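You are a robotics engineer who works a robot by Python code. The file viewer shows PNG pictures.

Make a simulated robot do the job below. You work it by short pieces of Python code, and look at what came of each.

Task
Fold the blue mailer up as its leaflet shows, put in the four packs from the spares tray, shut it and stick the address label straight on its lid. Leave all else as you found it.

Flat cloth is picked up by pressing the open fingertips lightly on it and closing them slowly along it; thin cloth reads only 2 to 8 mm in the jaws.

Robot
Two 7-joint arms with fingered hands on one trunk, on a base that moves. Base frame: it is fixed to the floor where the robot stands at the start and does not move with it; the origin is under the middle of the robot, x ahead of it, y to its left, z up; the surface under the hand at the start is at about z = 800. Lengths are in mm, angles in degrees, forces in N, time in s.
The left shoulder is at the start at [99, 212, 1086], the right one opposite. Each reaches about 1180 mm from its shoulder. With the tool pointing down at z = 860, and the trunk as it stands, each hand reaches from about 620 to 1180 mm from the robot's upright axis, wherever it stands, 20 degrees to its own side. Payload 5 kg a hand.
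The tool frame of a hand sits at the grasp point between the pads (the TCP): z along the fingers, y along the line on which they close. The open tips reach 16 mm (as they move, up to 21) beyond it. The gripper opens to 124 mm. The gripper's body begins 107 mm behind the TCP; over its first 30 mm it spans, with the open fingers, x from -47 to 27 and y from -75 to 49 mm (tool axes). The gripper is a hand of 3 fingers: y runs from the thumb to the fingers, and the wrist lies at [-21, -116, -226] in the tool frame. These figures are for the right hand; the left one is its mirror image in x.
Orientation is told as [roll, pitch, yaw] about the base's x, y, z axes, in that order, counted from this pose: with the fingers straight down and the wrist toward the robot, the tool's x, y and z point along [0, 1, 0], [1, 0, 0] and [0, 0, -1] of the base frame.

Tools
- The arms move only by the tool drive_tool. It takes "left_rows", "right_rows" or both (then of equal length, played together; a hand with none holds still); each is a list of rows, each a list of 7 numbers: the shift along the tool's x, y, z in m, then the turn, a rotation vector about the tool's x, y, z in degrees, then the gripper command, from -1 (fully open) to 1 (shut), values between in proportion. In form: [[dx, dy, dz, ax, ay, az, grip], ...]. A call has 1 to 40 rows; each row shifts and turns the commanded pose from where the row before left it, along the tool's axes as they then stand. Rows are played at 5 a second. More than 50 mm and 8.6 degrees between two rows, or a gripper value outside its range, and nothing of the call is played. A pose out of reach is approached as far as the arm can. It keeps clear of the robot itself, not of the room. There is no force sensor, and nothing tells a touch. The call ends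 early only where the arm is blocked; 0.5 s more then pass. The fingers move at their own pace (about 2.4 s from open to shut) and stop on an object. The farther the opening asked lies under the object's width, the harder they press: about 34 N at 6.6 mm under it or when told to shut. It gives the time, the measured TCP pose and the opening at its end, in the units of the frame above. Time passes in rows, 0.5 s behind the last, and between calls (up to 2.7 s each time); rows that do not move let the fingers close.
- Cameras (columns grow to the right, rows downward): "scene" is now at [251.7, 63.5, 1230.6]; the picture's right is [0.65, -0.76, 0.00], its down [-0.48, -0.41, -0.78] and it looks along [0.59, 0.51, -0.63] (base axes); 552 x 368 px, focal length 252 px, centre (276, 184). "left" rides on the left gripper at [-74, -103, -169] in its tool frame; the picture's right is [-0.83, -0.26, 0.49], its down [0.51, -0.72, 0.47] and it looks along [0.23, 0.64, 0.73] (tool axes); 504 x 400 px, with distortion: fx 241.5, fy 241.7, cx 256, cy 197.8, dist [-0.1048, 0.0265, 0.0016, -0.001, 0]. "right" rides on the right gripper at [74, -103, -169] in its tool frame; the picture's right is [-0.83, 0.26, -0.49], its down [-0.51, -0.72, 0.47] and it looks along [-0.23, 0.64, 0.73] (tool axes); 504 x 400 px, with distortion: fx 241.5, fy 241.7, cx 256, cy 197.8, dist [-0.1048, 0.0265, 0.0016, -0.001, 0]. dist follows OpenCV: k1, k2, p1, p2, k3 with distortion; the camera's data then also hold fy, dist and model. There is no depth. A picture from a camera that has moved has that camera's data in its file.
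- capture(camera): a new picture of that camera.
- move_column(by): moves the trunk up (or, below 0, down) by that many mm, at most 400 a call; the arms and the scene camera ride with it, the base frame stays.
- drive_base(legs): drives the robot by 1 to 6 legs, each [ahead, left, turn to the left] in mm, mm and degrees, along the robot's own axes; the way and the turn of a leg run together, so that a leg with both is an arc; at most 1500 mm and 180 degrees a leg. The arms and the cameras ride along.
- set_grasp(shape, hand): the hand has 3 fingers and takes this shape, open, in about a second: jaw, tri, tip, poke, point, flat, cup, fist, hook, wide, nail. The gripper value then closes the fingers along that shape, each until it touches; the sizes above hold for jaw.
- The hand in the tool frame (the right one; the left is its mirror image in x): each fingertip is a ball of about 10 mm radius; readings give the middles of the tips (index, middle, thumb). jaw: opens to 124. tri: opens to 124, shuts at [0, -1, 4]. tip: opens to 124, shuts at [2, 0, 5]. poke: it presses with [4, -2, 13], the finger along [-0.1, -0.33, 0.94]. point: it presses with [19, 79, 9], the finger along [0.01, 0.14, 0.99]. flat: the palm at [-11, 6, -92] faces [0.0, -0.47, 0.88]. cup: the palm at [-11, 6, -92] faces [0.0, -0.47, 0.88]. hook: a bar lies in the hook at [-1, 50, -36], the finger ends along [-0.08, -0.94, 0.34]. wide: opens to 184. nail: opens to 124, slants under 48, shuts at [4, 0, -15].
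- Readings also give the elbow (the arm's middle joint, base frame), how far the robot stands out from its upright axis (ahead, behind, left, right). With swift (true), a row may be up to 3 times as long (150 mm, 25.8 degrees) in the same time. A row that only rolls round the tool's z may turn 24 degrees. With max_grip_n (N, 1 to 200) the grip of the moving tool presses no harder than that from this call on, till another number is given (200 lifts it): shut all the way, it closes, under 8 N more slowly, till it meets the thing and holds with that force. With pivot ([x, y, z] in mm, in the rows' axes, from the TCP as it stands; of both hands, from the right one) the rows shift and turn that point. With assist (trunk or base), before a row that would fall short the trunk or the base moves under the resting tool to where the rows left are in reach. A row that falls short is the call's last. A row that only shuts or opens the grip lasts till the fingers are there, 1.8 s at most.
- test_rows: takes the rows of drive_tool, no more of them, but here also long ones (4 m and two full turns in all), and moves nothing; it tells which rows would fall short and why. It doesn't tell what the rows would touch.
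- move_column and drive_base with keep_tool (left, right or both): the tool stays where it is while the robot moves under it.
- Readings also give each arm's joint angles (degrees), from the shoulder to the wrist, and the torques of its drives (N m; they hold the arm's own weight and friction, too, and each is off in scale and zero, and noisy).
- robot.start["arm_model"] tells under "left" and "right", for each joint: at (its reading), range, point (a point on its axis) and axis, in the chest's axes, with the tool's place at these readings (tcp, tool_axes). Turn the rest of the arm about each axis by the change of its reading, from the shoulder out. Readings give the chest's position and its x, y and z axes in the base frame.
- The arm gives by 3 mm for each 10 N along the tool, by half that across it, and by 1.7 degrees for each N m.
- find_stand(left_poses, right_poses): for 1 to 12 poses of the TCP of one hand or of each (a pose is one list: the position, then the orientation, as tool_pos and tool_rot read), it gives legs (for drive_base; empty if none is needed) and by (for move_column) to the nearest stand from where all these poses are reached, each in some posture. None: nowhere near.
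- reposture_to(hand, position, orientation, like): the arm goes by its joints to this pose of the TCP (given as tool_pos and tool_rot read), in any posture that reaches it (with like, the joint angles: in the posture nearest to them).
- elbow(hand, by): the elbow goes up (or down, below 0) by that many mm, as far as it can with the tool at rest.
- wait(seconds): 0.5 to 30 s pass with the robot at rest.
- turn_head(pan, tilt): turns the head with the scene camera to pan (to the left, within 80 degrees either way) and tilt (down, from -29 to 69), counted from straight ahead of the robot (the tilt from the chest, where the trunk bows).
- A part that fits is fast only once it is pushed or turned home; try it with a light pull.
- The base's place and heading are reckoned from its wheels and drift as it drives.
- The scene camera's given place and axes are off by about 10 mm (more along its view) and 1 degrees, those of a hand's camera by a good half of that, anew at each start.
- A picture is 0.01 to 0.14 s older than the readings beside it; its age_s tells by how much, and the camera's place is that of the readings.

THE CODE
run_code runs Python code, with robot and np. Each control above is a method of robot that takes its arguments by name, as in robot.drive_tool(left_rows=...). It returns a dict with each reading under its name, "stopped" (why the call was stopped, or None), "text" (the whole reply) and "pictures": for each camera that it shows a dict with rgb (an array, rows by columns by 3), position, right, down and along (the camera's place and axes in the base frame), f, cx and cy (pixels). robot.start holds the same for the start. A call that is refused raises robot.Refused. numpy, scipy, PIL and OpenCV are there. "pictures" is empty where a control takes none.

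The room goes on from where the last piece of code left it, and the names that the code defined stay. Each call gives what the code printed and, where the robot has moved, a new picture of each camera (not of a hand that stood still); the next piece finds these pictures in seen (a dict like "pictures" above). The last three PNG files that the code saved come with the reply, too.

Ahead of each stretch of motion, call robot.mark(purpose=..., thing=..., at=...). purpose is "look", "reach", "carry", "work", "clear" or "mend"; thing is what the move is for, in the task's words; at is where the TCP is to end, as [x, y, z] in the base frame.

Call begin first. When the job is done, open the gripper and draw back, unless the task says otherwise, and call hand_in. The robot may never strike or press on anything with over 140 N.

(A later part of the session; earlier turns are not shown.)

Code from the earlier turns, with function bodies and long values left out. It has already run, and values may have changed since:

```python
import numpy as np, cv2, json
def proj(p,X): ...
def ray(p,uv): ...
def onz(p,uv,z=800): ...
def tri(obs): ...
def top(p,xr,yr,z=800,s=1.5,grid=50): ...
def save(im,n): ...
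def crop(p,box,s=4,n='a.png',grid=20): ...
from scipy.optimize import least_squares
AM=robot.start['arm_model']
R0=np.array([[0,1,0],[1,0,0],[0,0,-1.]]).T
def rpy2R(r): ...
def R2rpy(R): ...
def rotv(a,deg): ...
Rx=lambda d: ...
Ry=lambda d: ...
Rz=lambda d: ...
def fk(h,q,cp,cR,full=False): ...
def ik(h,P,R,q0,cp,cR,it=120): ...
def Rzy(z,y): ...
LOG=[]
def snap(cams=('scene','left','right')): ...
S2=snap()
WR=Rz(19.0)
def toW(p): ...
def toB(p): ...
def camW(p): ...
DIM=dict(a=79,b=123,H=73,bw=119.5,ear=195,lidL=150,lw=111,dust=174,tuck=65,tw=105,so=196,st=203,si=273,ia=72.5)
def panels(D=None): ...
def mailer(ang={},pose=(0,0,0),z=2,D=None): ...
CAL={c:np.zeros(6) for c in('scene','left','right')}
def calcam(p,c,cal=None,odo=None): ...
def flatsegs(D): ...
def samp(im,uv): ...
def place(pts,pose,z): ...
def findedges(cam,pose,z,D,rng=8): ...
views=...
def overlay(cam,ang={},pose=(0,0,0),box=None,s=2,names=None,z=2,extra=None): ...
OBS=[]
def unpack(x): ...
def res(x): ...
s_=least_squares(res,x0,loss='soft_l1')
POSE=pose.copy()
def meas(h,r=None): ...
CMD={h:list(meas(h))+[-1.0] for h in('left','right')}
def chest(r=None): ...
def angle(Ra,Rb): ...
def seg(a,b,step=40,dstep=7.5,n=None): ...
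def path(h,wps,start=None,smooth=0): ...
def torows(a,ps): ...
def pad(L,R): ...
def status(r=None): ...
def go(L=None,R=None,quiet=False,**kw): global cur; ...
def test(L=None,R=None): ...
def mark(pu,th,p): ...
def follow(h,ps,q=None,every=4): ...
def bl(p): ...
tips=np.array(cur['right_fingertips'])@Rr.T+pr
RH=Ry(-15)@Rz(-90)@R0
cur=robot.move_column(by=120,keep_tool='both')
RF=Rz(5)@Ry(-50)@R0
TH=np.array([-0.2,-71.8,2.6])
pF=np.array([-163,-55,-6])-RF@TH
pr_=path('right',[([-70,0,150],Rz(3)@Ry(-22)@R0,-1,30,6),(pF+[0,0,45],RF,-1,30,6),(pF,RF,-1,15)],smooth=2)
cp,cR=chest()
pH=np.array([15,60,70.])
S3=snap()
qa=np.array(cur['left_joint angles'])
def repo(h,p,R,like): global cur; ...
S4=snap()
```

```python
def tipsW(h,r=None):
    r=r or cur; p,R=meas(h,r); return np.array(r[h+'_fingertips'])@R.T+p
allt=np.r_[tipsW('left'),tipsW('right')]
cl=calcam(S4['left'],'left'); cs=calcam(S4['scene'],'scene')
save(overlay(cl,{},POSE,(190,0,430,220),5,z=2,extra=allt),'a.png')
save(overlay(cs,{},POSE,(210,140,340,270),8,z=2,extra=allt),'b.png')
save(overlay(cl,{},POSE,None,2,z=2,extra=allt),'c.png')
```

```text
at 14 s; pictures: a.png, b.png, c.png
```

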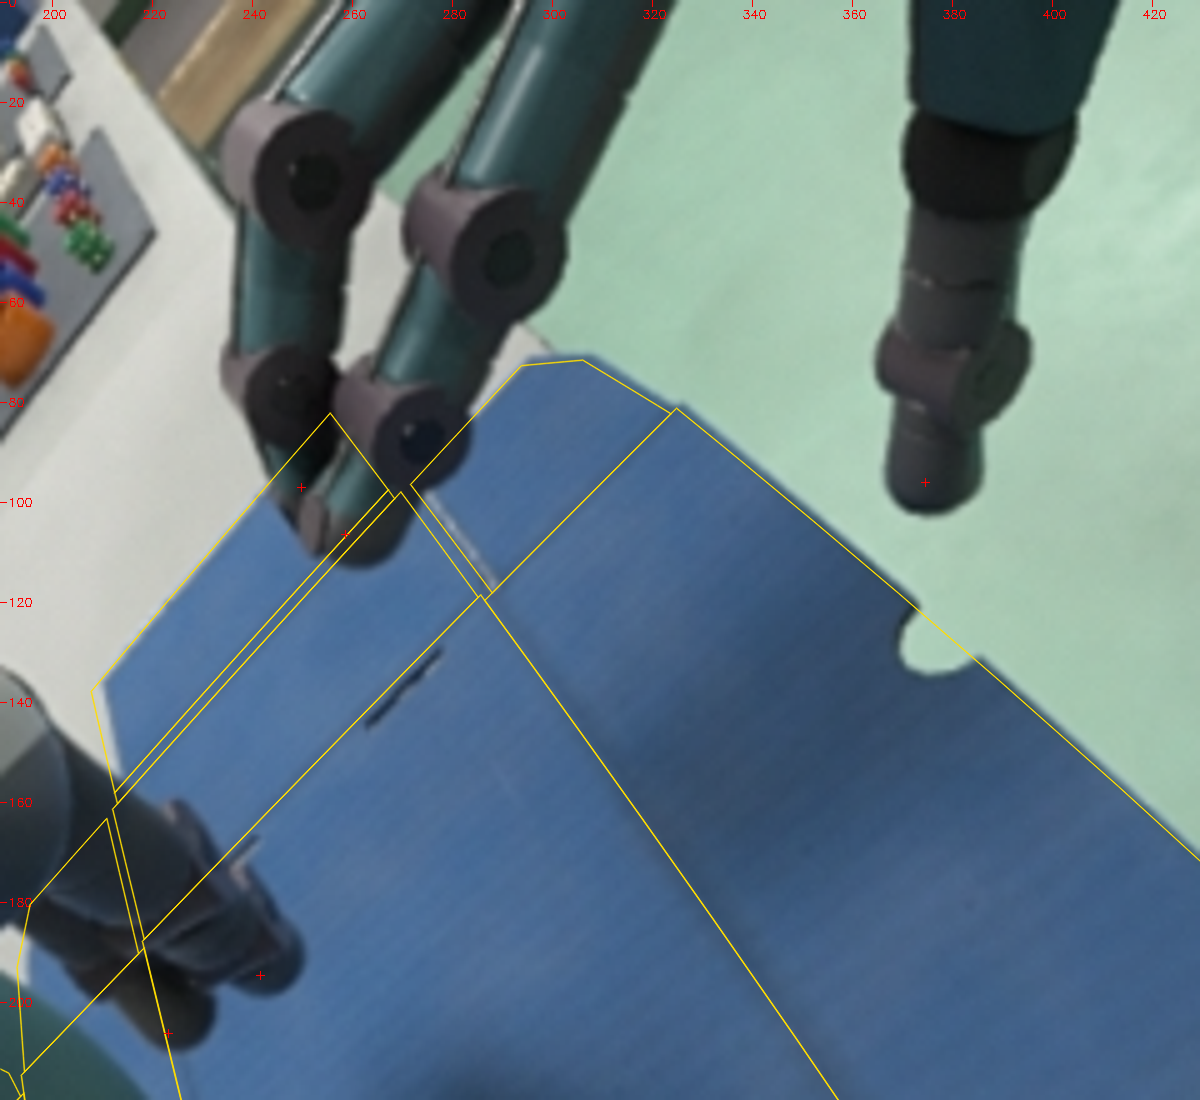

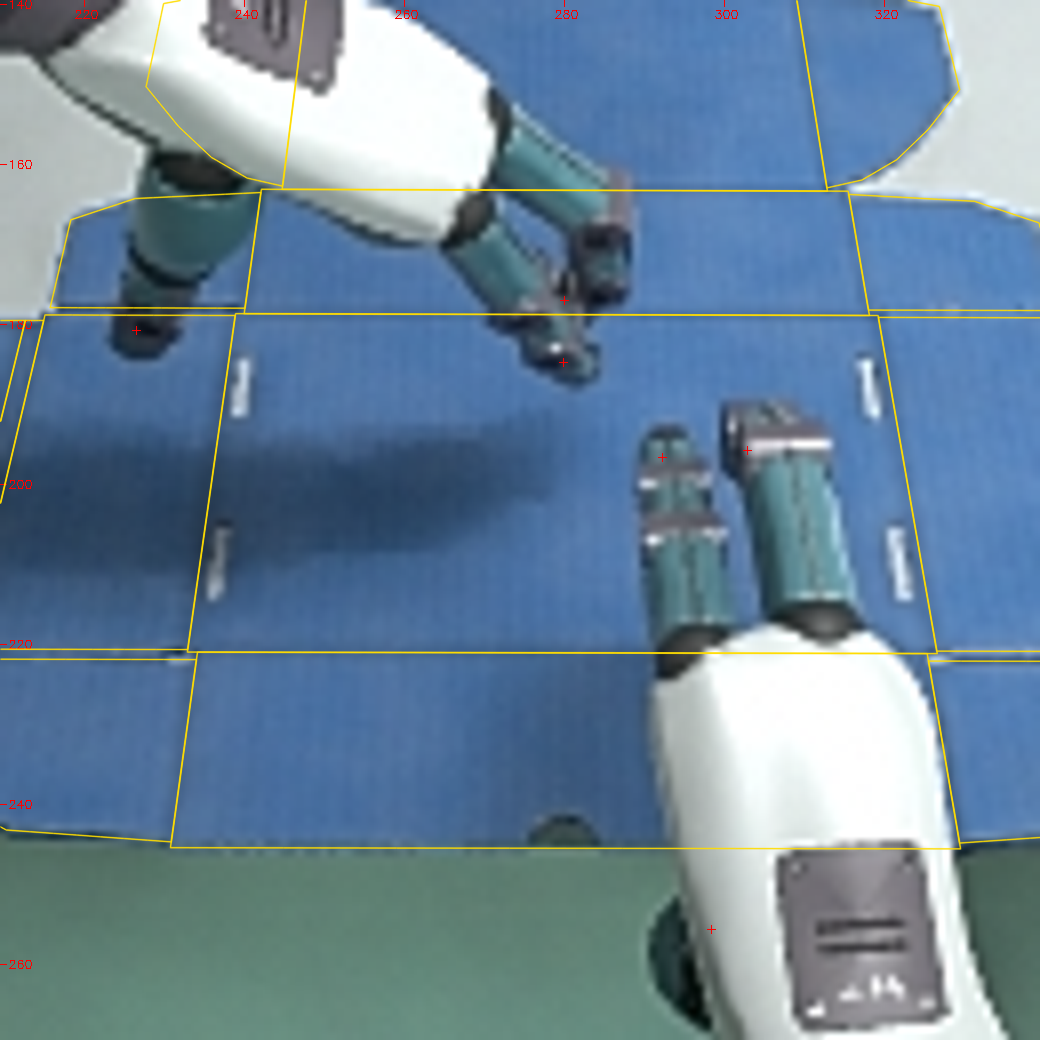

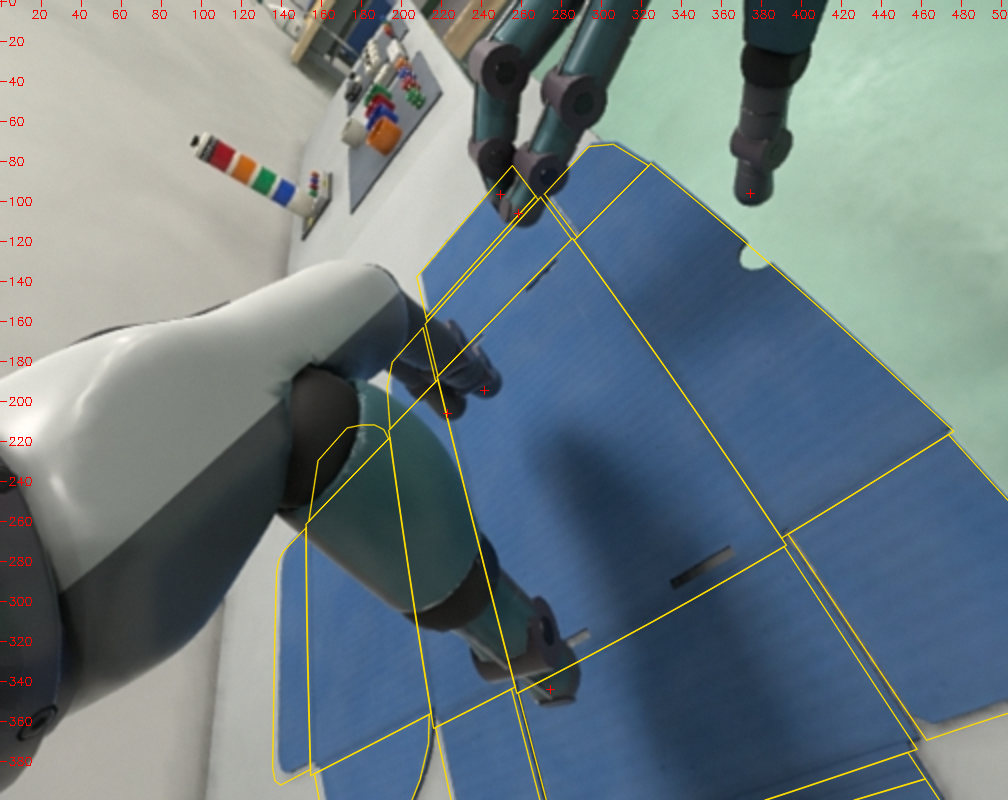

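```python
def findedges2(cam,pose,z,D,rng=6):
    pts,ns,ty=flatsegs(D); im=cam['rgb'].astype(np.float32); obs=[]
    for i in range(len(pts)):
        if ty[i]!='e': continue
        tg=np.array([-ns[i][1],ns[i][0]]); u0=proj(cam,place(pts[i:i+1],pose,z))[0]; t=proj(cam,place(pts[i:i+1]+tg,pose,z))[0]-u0
        if u0.min()<12 or u0[0]>490 or u0[1]>388: continue
        t/=np.linalg.norm(t); n=np.array([t[1],-t[0]]); 
        if n@(proj(cam,place(pts[i:i+1]+ns[i],pose,z))[0]-u0)<0: n=-n
        o=np.arange(-rng-3,rng+3.01,.25); G=np.array([u0+o[:,None]*n+k*t for k in(-2,-1,0,1,2)])
        c=samp(im,G).mean(0); d=c[:,2]-c[:,0]
        if d[:6].min()<45 or d[-6:].max()>30: continue
        k=np.argmax(d<(d[:6].mean()+d[-6:].mean())/2); obs.append((i,G[2,k]))
    return obs
for p,c,fn in((S3['scene'],'scene',findedges),(S4['left'],'left',findedges),(S3['right'],'right',findedges2)):
    ob=fn(calcam(p,c),POSE,2,DIM,6); print(c,len(ob)); views.append((p,c,1)); OBS.append(([i for i,_ in ob],np.array([u for _,u in ob])))
tl,tr=tipsW('left'),tipsW('right')
PTS=[(S4['left'],'left',tr[2],(376.3,93.2)),(S4['left'],'left',tr[0],(261,103.3)),(S4['left'],'left',tl[0],(242.3,191)),(S4['left'],'left',tl[1],(224.5,201.5)),
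(S4['right'],'right',tr[0],(262,192.3)),(S4['right'],'right',tr[1],(281.5,204)),(S2['scene'],'scene',tips[1],(267.4,115.3)),(S4['scene'],'scene',tl[2],(227,180.5)),(S4['scene'],'scene',tr[0],(292.4,196))]
def res2(x):
    cal=unpack(x)[0]
    return np.r_[res(x),np.concatenate([(proj(calcam(p,c,cal),X)-u)/.4 for p,c,X,u in PTS])]
s_=least_squares(res2,s_.x,loss='soft_l1'); cal,pose,z,odo,D=unpack(s_.x)
print(cal,pose,z,odo,{k:round(float(v),1) for k,v in D.items()},np.median(abs(s_.fun))*.4,s_.fun[-18:]*.4)
print(np.sqrt(np.diag(np.linalg.inv(s_.jac.T@s_.jac))))
CAL.update(cal); DIM.update({k:float(v) for k,v in D.items()}); POSE=pose.copy(); ZT=z
save(overlay(calcam(S3['right'],'right'),{},POSE,(0,130,420,400),3,z=z),'a.png')
cs=calcam(S3['scene'],'scene'); crop(S3['scene'],(170,215,400,265),5,'b.png')
print('table edge',onz(calcam(S2['scene'],'scene'),[(100,218.6),(160,219.8),(400,224),(500,226)],z-2))
```

```text
scene 155
left 69
right 63
{'scene': array([-0.53, -0.29, -0.84,  1.11, -0.07, -5.21]), 'left': array([ 0.4 ,  0.22, -0.9 ,  0.44,  0.35, -6.23]), 'right': array([ 1.36,  0.18, -0.04,  6.1 ,  0.55,  5.72])} [12.11 -7.41  0.93] 3.382989992978831 [ 0.23  0.48 -0.05] {'a': 79.3, 'b': 123.1, 'H': 72.6, 'bw': 119.8, 'ear': 194.6, 'lidL': 155.2, 'lw': 111.4, 'dust': 175.7, 'tuck': 67.4, 'tw': 107.5, 'so': 196.0, 'st': 203.0, 'si': 274.0, 'ia': 74.7} 0.24146602212313045 [-1.93  2.03 -0.88  1.11  0.44  0.16  0.08  0.88  1.   -0.51  1.11  0.11  0.49  0.34  0.59  0.69  0.81  1.28]
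[0.04 0.04 0.03 0.49 0.53 0.32 0.05 0.06 0.04 0.48 0.35 0.34 0.04 0.06 0.03 0.54 0.38 0.29 0.23 0.33 0.04 0.24 0.17 0.12 0.03 0.13 0.13 0.15 0.11
 0.15 0.44 0.17 0.21 0.56 0.21 3.   3.   0.22 0.21]
table edge [[-124.72  362.61    1.38]
 [-125.4   238.68    1.38]
 [-126.62 -252.01    1.38]
 [-127.73 -454.08    1.38]]
at 14 s; pictures: a.png, b.png
```

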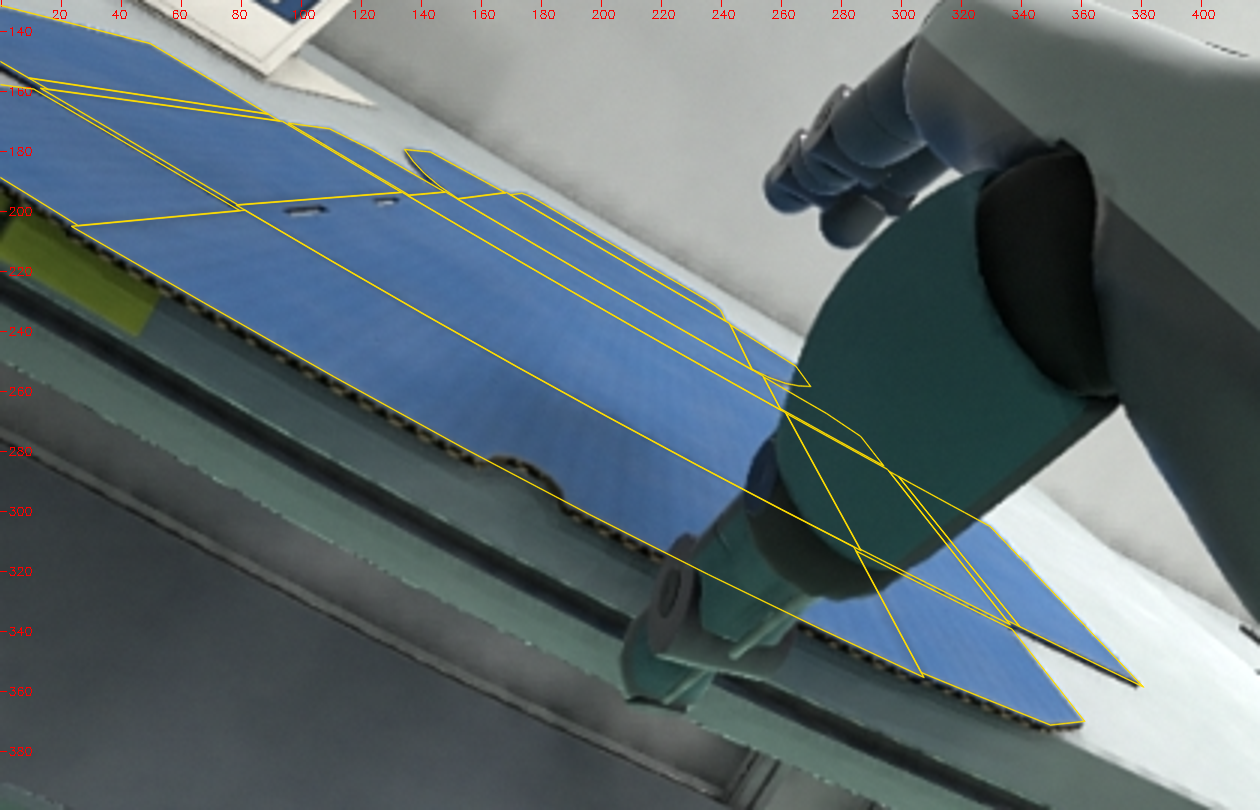

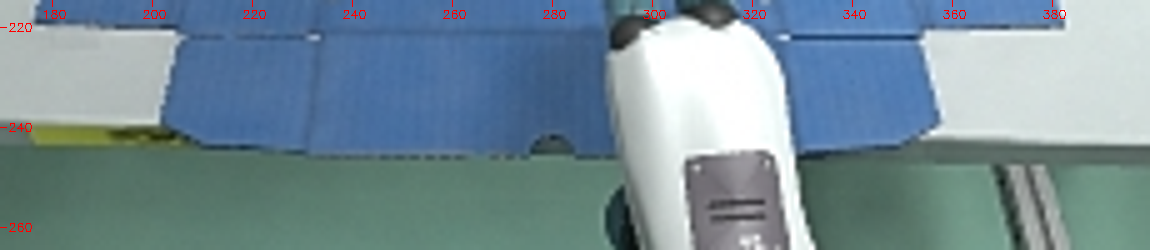

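```python
RH=Rx(-2.5)@Ry(-15)@Rz(-90)@R0
pH=np.array([21,53,26.])
mark('reach','blue mailer: hold the floor panel',[21,53,16])
go(L=path('left',[(pH,RH,0.03,8)]))
print(cur['left_fingertips'],tipsW('left'),cur['left_joint torques'])
```

```text
t 15.3 stopped None
left W [20.4 53.4 27. ] err [-0.6  0.4  1. ] rot err [ 0.1  0.3 -0.1] open 62.4 q [ 85.  42. -62. 104.  80. -59. -44.] elb [-305.  515.  195.]
right W [-118.   -51.7   51. ] err [ 1.  -0.7  0.3] rot err [-0.1 -0.1 -0.2] open 123.9 q [  89.   45. -109.  137.  -42.  -94.   99.] elb [-312. -522.  199.]
[[-8.5, 39.8, 5.4], [15.4, 41.3, 5.3], [0.2, -41.9, 3.2]] [[13.5  13.3  21.29]
 [36.59 12.02 27.51]
 [21.5  95.09 22.2 ]] [42.26, 7.87, 25.89, 4.97, 0.84, 1.32, 0.22]
at 15 s; pictures: scene, left
```

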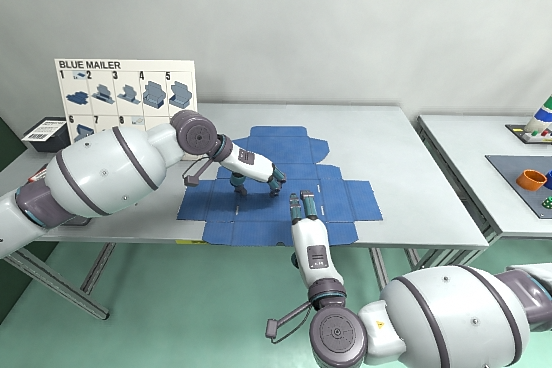

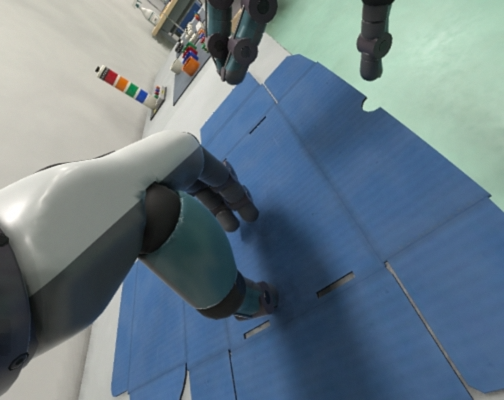

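```python
go(L=path('left',[([21,53,15],None,None,4)]))
print(cur['left_fingertips'],tipsW('left'),cur['left_joint torques'])
```

```text
t 16.4 stopped None
left W [20.  53.1 21.2] err [-1.   0.1  6.2] rot err [ 0.6  0.1 -0. ] open 60.1 q [ 84.  42. -62. 104.  79. -58. -44.] elb [-304.  512.  195.]
right W [-119.1  -51.    51.3] err [-0.  -0.1  0.6] rot err [ 0.  -0.1 -0.1] open 123.9 q [  89.   45. -109.  137.  -42.  -94.   99.] elb [-312. -522.  199.]
[[-7.9, 38.4, 5.4], [14.6, 38.2, 4.5], [0.8, -40.9, 2.0]] [[13.76 14.46 15.23]
 [35.27 14.88 21.87]
 [21.3  93.9  18.12]] [36.07, 8.53, 20.33, 2.45, -0.13, 0.86, 0.16]
at 16 s; pictures: scene, left
```

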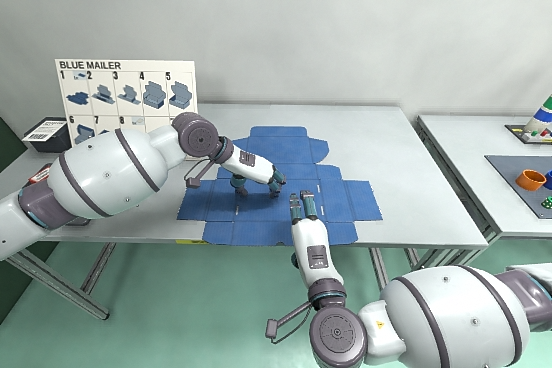

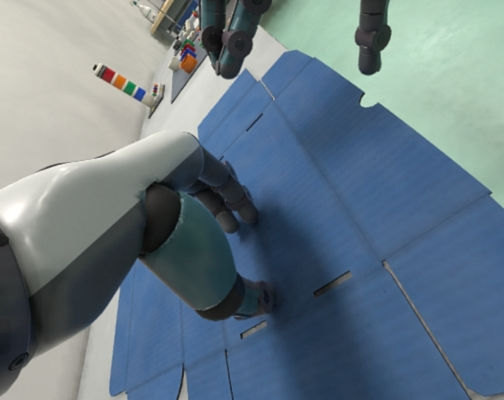

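```python
cx_,cz_=-66.5,2
def fpt(th,r,off=11):
    t=np.radians(th); return np.array([cx_-r*np.cos(t)-off*np.sin(t),-58,cz_+r*np.sin(t)-off*np.cos(t)])
balls=[([-150,-56,-13],10),([-140,-57,-12],8),([-140,-58,2],7),([-137,-58,11],7)]+[(fpt(t,r),12) for t,r in((22,66),(32,62),(45,58),(58,55),(70,53),(82,52),(94,52),(102,52),(108,52))]
w=[(np.array(b,float)-RF@TH,RF,-1,s) for b,s in balls]
mark('work','blue mailer: fold the front wall up',w[-1][0])
go(R=path('right',w))
S5=snap()
save(overlay(calcam(S5['left'],'left'),{'F':108},POSE,None,2,z=ZT,names=['F','eFL','eFR','base']),'a.png')
```

```text
t 20.9 stopped None
left W [23.  53.4 21.1] err [2.  0.4 6.1] rot err [ 0.5 -0.4 -0.2] open 60.1 q [ 84.  42. -62. 104.  80. -59. -45.] elb [-302.  511.  194.]
right W [-17.4 -54.5 110.3] err [-0.4 -0.6 -1.2] rot err [-0.3  0.3  0. ] open 116.0 q [  98.   46. -102.  132.  -28.  -85.   99.] elb [-289. -530.  258.]
at 21 s; pictures: scene, right, a.png
```

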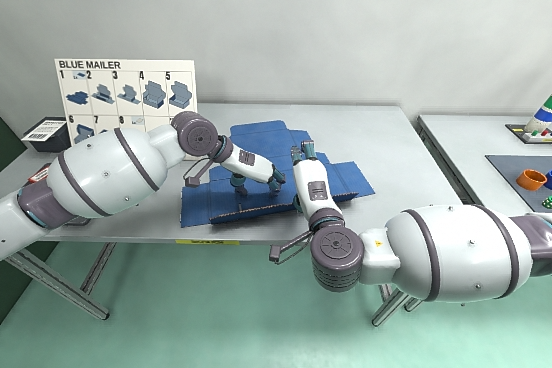

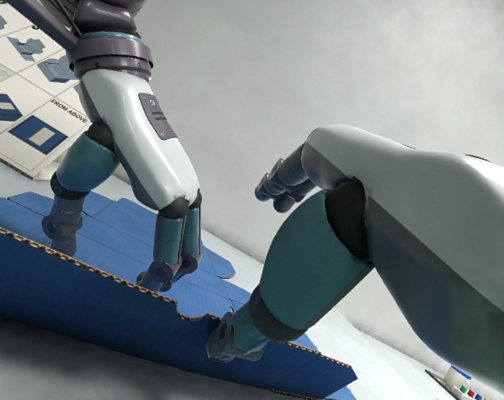

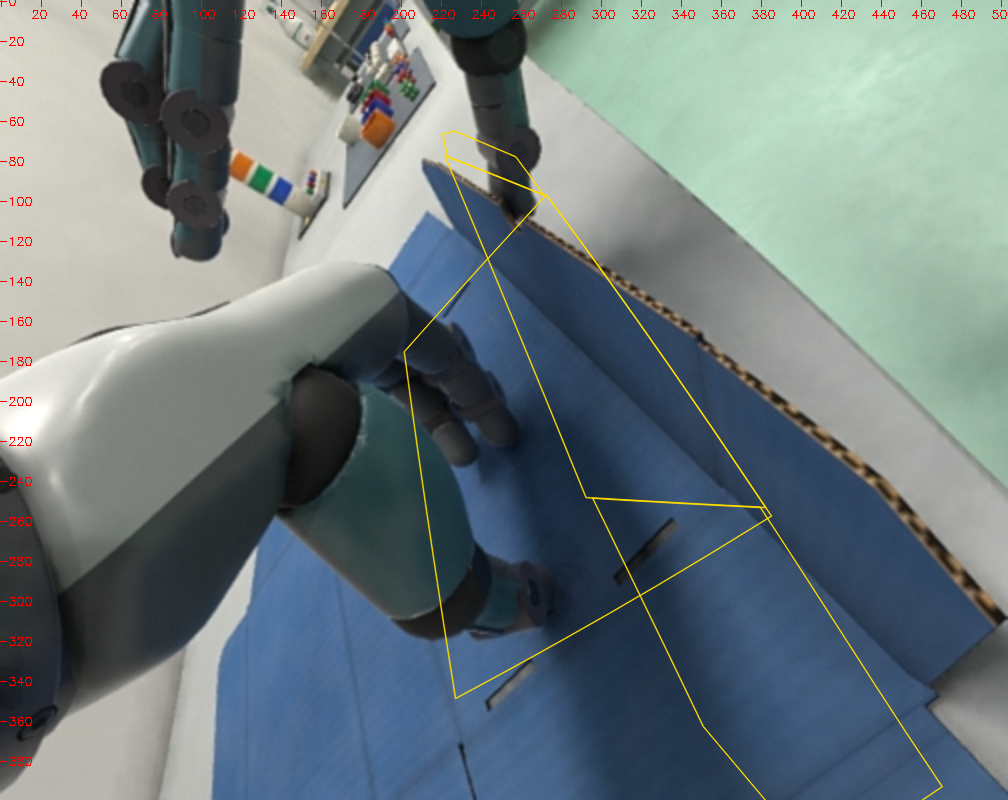

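```python
def fitflat(cam,pose,z,rngs=(14,8,5),use=None):
    pose=np.array(pose,float)
    for rng in rngs:
        ob=findedges(cam,pose,z,DIM,rng); pts,ns,ty=flatsegs(DIM)
        if use: ob=[o for o in ob if use(pts[o[0]])]
        I=[i for i,_ in ob]; UV=np.array([u for _,u in ob])
        def f(x):
            g=(onz(cam,UV,z)-[x[0],x[1],z])@Rz(x[2]); return ((g[:,:2]-pts[I])*ns[I]).sum(1)
        s=least_squares(f,pose,loss='soft_l1'); pose=s.x
    print('fit',len(I),pose,np.median(abs(s.fun))); return pose
cs=calcam(S5['scene'],'scene')
POSE=fitflat(cs,[48,-7,13],ZT,use=lambda p:p[0]>-78)
save(overlay(cs,{'F':65},POSE,(160,105,400,260),5,z=ZT),'a.png')
save(overlay(calcam(S5['right'],'right'),{'F':65},POSE,(0,130,420,400),3,z=ZT),'b.png')
save(overlay(calcam(S5['left'],'left'),{'F':65},POSE,None,2,z=ZT),'c.png')
print(cur['right_fingertips'],cur['left_fingertips'],cur['right_joint torques'],cur['left_joint torques'])
```

```text
fit 87 [44.1  -2.94 13.55] 0.5110676735482684
[[9.2, 71.0, 4.3], [-16.1, 71.6, 4.8], [-0.2, -71.8, 2.6]] [[-8.8, 38.8, 4.7], [14.6, 38.2, 4.5], [-0.4, -42.3, 3.1]] [31.96, 3.68, 16.57, 9.83, -3.1, 0.21, 0.93] [31.16, 6.91, 15.81, 3.56, 1.83, -0.06, 0.61]
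at 21 s; pictures: a.png, b.png, c.png
```

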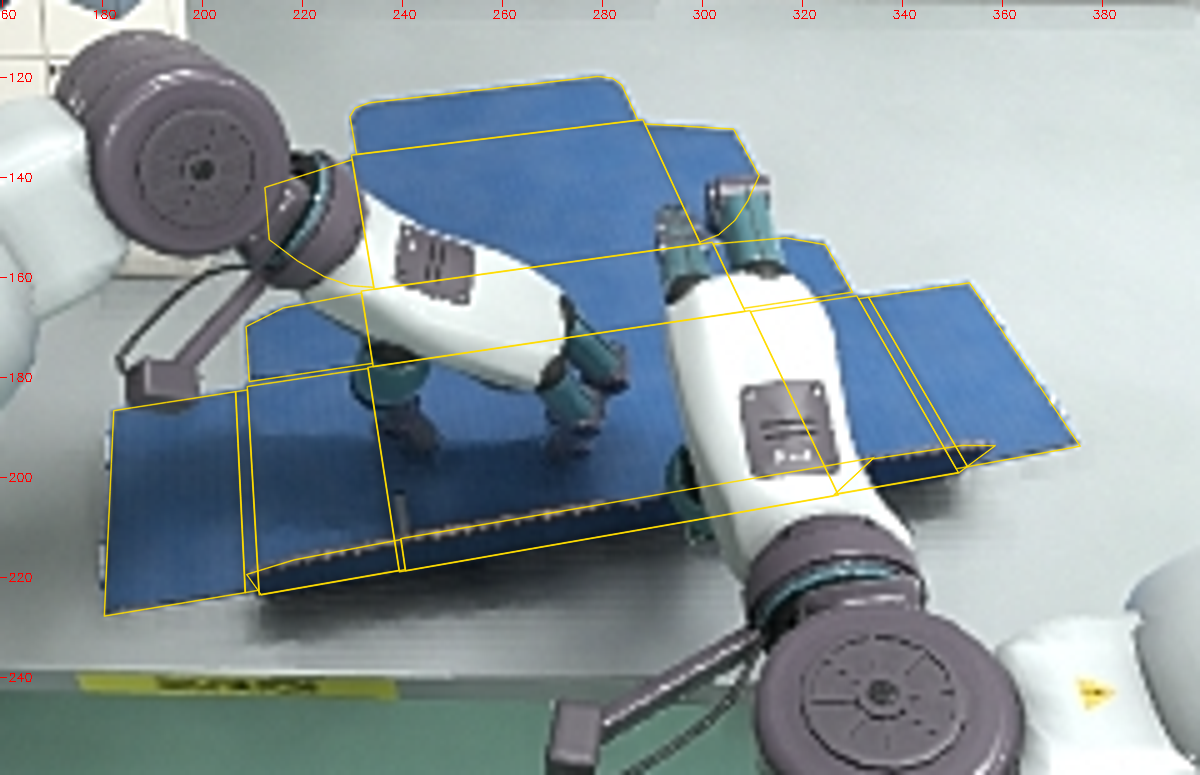

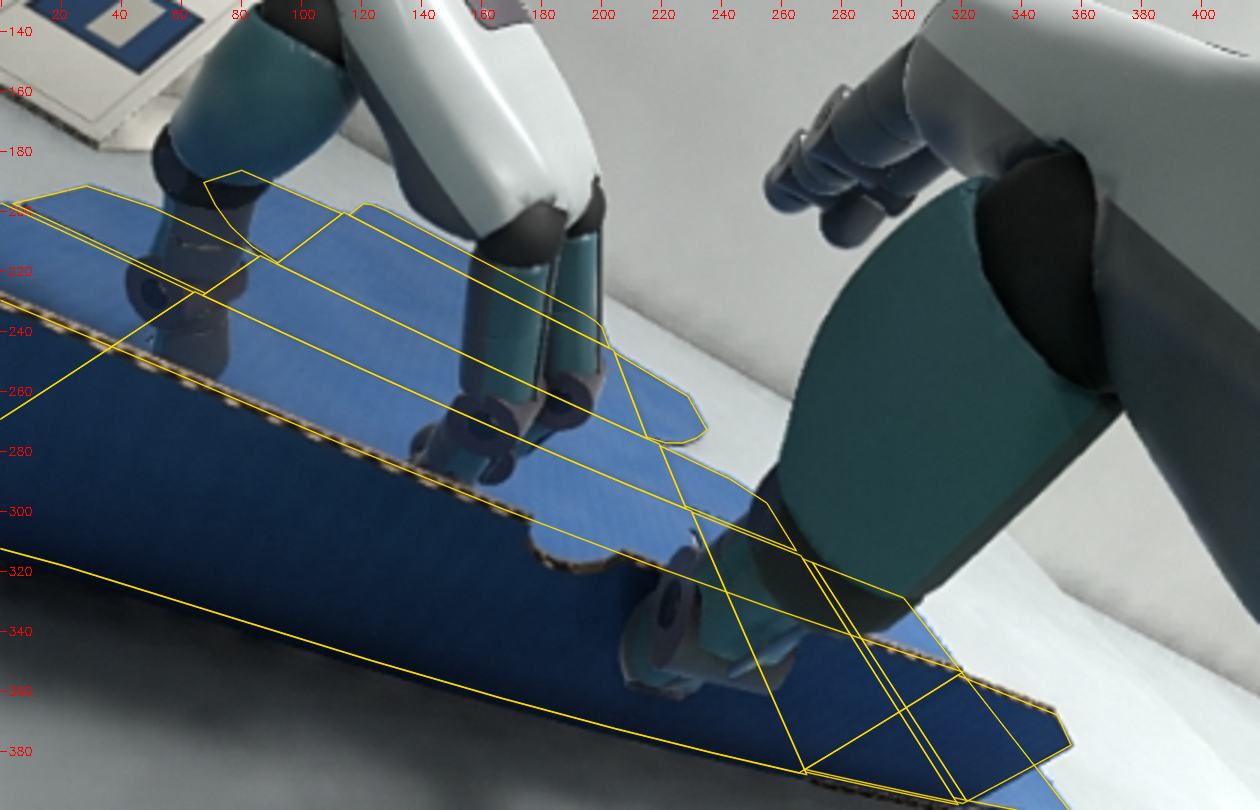

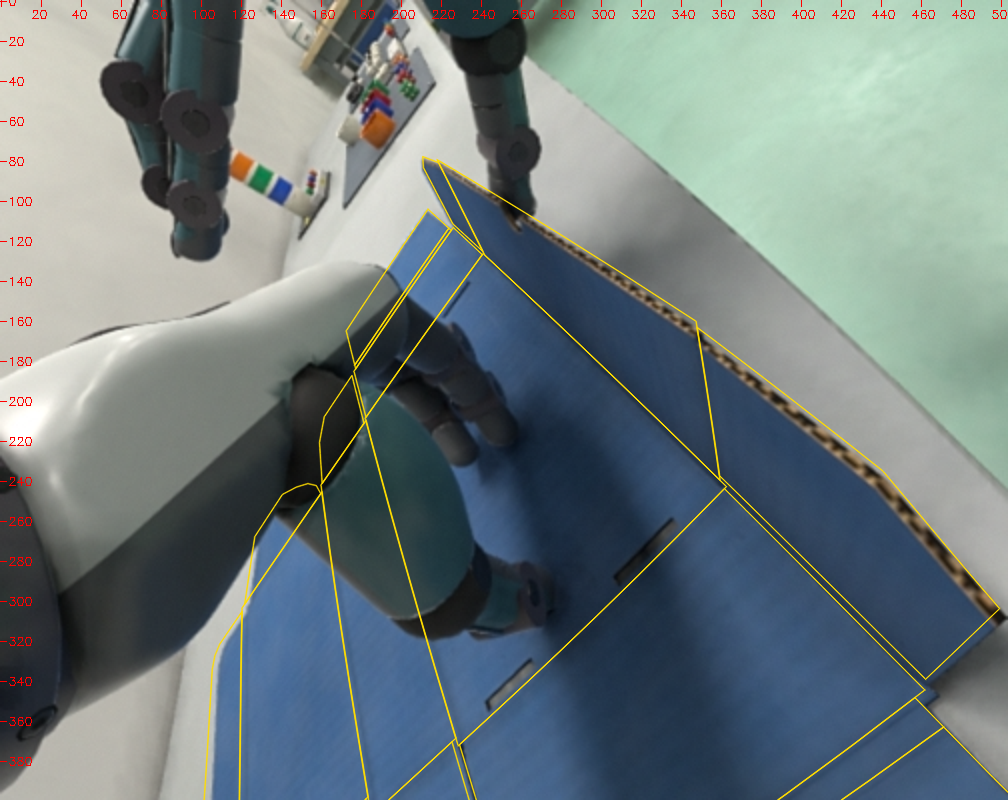

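```python
def tq(n=12):
    T={'left':[],'right':[]}
    for i in range(n):
        r=robot.wait(seconds=0.5) if False else robot.capture(camera='scene')
        if 'left_joint torques' not in r: return None
        for h in T: T[h].append(r[h+'_joint torques'])
    return {h:(np.mean(v,0),np.std(v,0)) for h,v in T.items()}
T5=tq(); print(T5)
def force(h,dt,r=None):
    r=r or cur; cp,cR=chest(r); p,R,pts,axs=fk(h,r[h+'_joint angles'],cp,cR,True)
    J=np.cross(axs,p-pts)/1000; w=1/np.array([1,1,.8,.5,.2,.15,.12])
    return np.linalg.lstsq(J*w[:,None],-np.array(dt)*w,rcond=None)[0]
free=np.array([42.26, 7.87, 25.89, 4.97, 0.84, 1.32, 0.22])
print(force('left',np.array([36.07, 8.53, 20.33, 2.45, -0.13, 0.86, 0.16])-free),force('left',np.array([31.16, 6.91, 15.81, 3.56, 1.83, -0.06, 0.61])-free))
print(tipsW('right'),tipsW('left'))
```

```text
None
[-3.24  2.2  11.39] [ 3.37  5.15 15.64]
[[ 30.82 -40.76 161.62]
 [ 33.8  -65.89 161.89]
 [-61.6  -58.92  53.86]] [[15.61 14.44 15.59]
 [38.12 15.18 21.97]
 [23.57 95.59 16.53]]
at 23 s; pictures: none, as the robot has not moved
```

```python
b=np.array([-102,-60,46.])
mark('mend','blue mailer: front wall',b-RF@TH)
go(R=path('right',[(b-RF@TH,RF,-1,12)]))
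def fitpts(obs,ang,pose,free,z=None,freepose=True):
    z=ZT if z is None else z
    def un(x):
        A=dict(ang); A.update(zip(free,x[3:])); return A,(x[:3] if freepose else pose)
    def f(x):
        A,ps=un(x); _,T=mailer(A,ps,z)
        return np.concatenate([proj(c,T[n][0]@np.r_[xy,0]+T[n][1])-uv for c,n,xy,uv in obs]+[(x[:3]-pose)*.01])
    s=least_squares(f,np.r_[pose,[ang.get(k,0) for k in free]],loss='soft_l1'); A,ps=un(s.x)
    print(ps,{k:round(float(A[k]),1) for k in free},s.fun[:-3].round(1)); return A,ps
S6=snap(); cs=calcam(S6['scene'],'scene')
POSE=fitflat(cs,POSE,ZT,(6,4),use=lambda p:p[0]>-78)
save(overlay(calcam(S6['right'],'right'),{'F':45},POSE,(0,130,420,400),3,z=ZT,names=['F','eFL','eFR','base']),'b.png')
save(overlay(calcam(S6['left'],'left'),{'F':45},POSE,None,2,z=ZT,names=['F','eFL','eFR','base']),'c.png')
```

```text
t 25.3 stopped None
left W [22.8 53.5 20.5] err [1.8 0.5 5.5] rot err [ 0.6 -0.3 -0.2] open 60.6 q [ 84.  42. -62. 104.  79. -59. -44.] elb [-301.  511.  196.]
right W [-56.9 -57.3 105.2] err [ 1.1 -1.3  2.5] rot err [-0.1 -0.  -0.4] open 122.9 q [  95.   46. -103.  136.  -32.  -89.   98.] elb [-303. -529.  242.]
fit 90 [44.33 -2.97 13.82] 0.5209671800978342
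at 25 s; pictures: scene, right, b.png, c.png
```

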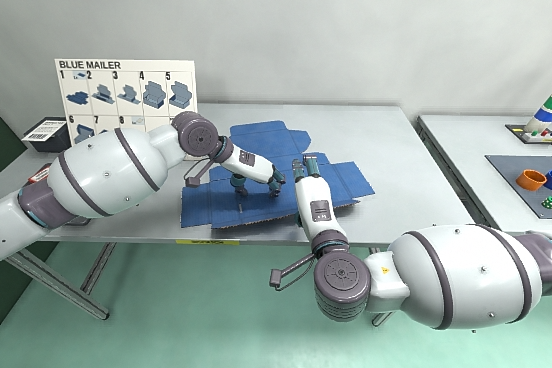

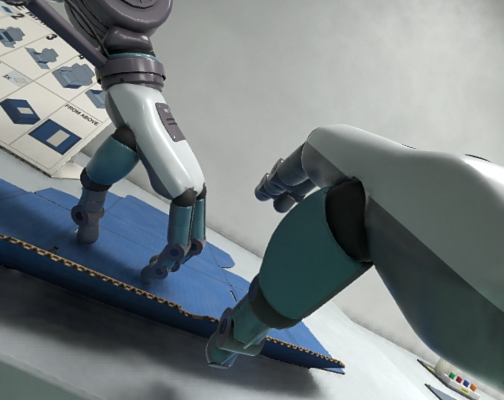

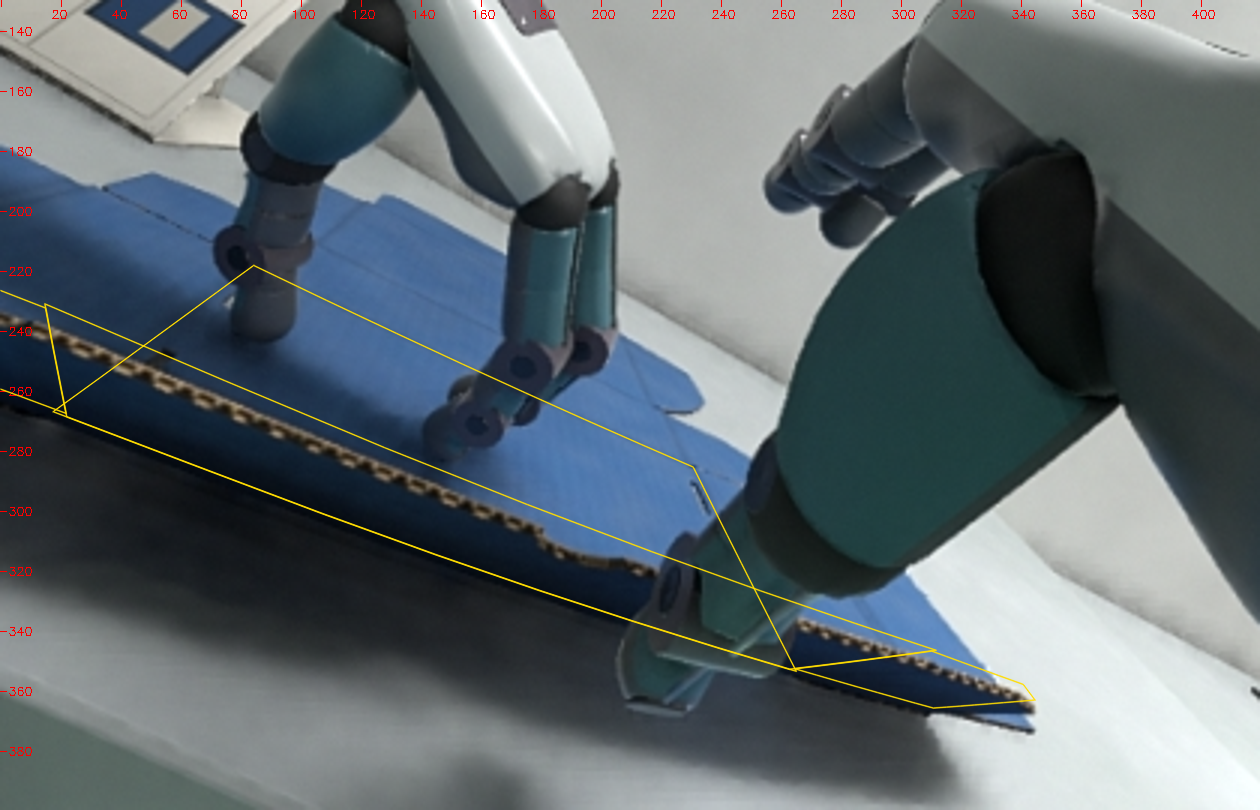

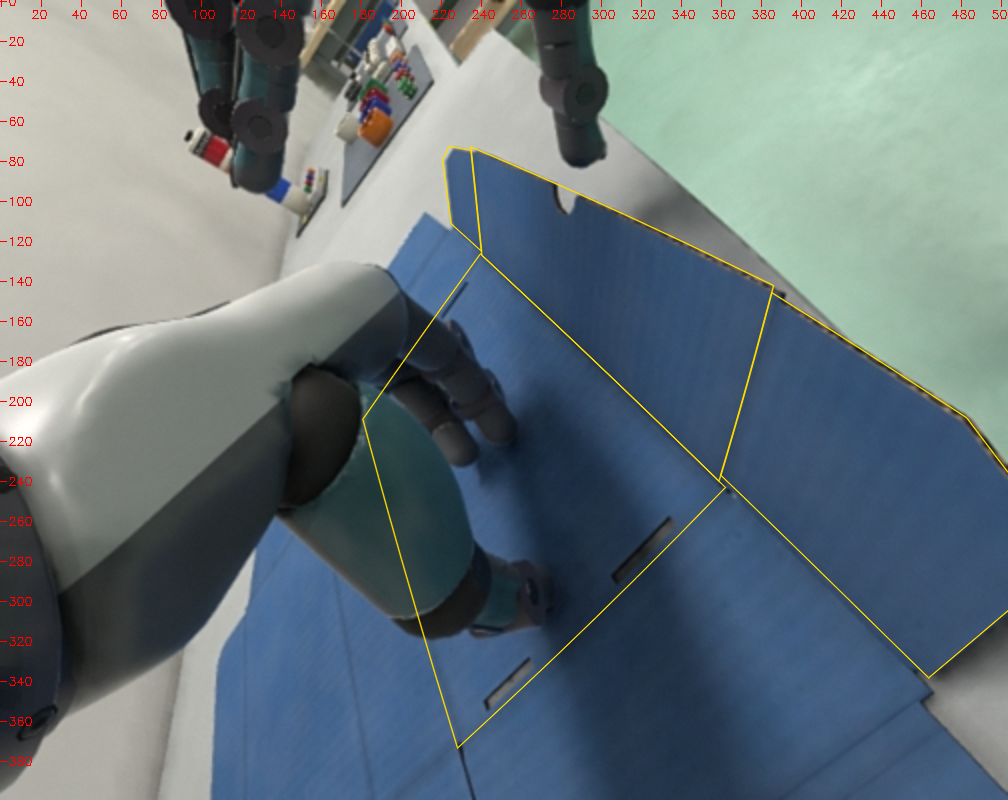

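```python
def intool(cam,uv,h,r,x):
    p,R=meas(h,r); o=(cam['position']-p)@R; d=ray(cam,uv)@R; t=(x-o[0])/d[:,0]; return o+d*t[:,None]
r4=LOG[0]
print('right open index DIP,PIP',intool(calcam(S4['left'],'left'),[(273.5,87.5),(291,50.5)],'right',r4,22).round(0))
print('right open middle DIP,PIP',intool(calcam(S4['left'],'left'),[(249,78),(252.5,36)],'right',r4,-8).round(0))
print('right open thumb IP,MCP',intool(calcam(S4['left'],'left'),[(388.5,74),(398,30)],'right',r4,12).round(0))
print('left 60 index DIP,PIP',intool(calcam(S6['right'],'right'),[(159,271.5),(173.5,251.5)],'left',cur,-22).round(0))
print('left 60 index MCP, thumb IP, MCP',intool(calcam(S6['right'],'right'),[(183,197),(78.5,215),(84,178)],'left',cur,-15).round(0))
print('body',intool(calcam(S6['right'],'right'),[(198,165),(170,100),(138,130),(160,190),(85,155),(108,137),(135,160)],'left',cur,-10).round(0))
crop(S6['right'],(40,0,240,300),4,'a.png')
crop(S6['left'],(240,0,340,100),9,'b.png')
print(robot.test_rows(right_rows=[[0,0,0,0,0,0,-1]],left_rows=[[0,0,0,0,0,0,0.03]])['text'])
for h in CMD: print(toB(np.array(cur[h+'_fingertips'])@CMD[h][1].T+CMD[h][0]).round(1), toB(tipsW(h)).round(1))
```

```text
right open index DIP,PIP [[ 22.  65. -15.]
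 [ 22.  53. -45.]]
right open middle DIP,PIP [[ -8.  77. -15.]
 [ -8.  76. -50.]]
right open thumb IP,MCP [[ 12. -68. -25.]
 [ 12. -60. -65.]]
left 60 index DIP,PIP [[-22.  49. -14.]
 [-22.  53. -43.]]
left 60 index MCP, thumb IP, MCP [[-15.  35. -96.]
 [-15. -51. -23.]
 [-15. -59. -63.]]
body [[ -10.   33. -129.]
 [ -10.  -16. -169.]
 [ -10.  -31. -130.]
 [ -10.   12.  -89.]
 [ -10.  -68.  -82.]
 [ -10.  -54. -110.]
 [ -10.  -22. -103.]]
every row is in reach
left fingertips at the last pose, as now bent (base frame): [[635.0, 133.0, 811.0], [657.0, 142.0, 817.0], [617.0, 212.0, 810.0]]
right fingertips at the last pose, as now bent (base frame): [[632.0, 73.0, 956.0], [644.0, 51.0, 956.0], [551.0, 27.0, 847.0]]
[[634.8 133.  810.4]
 [656.  142.2 816.1]
 [616.  212.2 810.6]] [[636.2 134.1 815.4]
 [657.5 143.2 821.3]
 [617.7 213.4 816.5]]
[[630.9  72.9 954.3]
 [641.9  50.1 954.4]
 [549.7  26.5 846. ]] [[632.5  71.9 956.8]
 [643.3  49.  957. ]
 [551.1  25.7 848.5]]
at 25 s; pictures: scene, a.png, b.png
```

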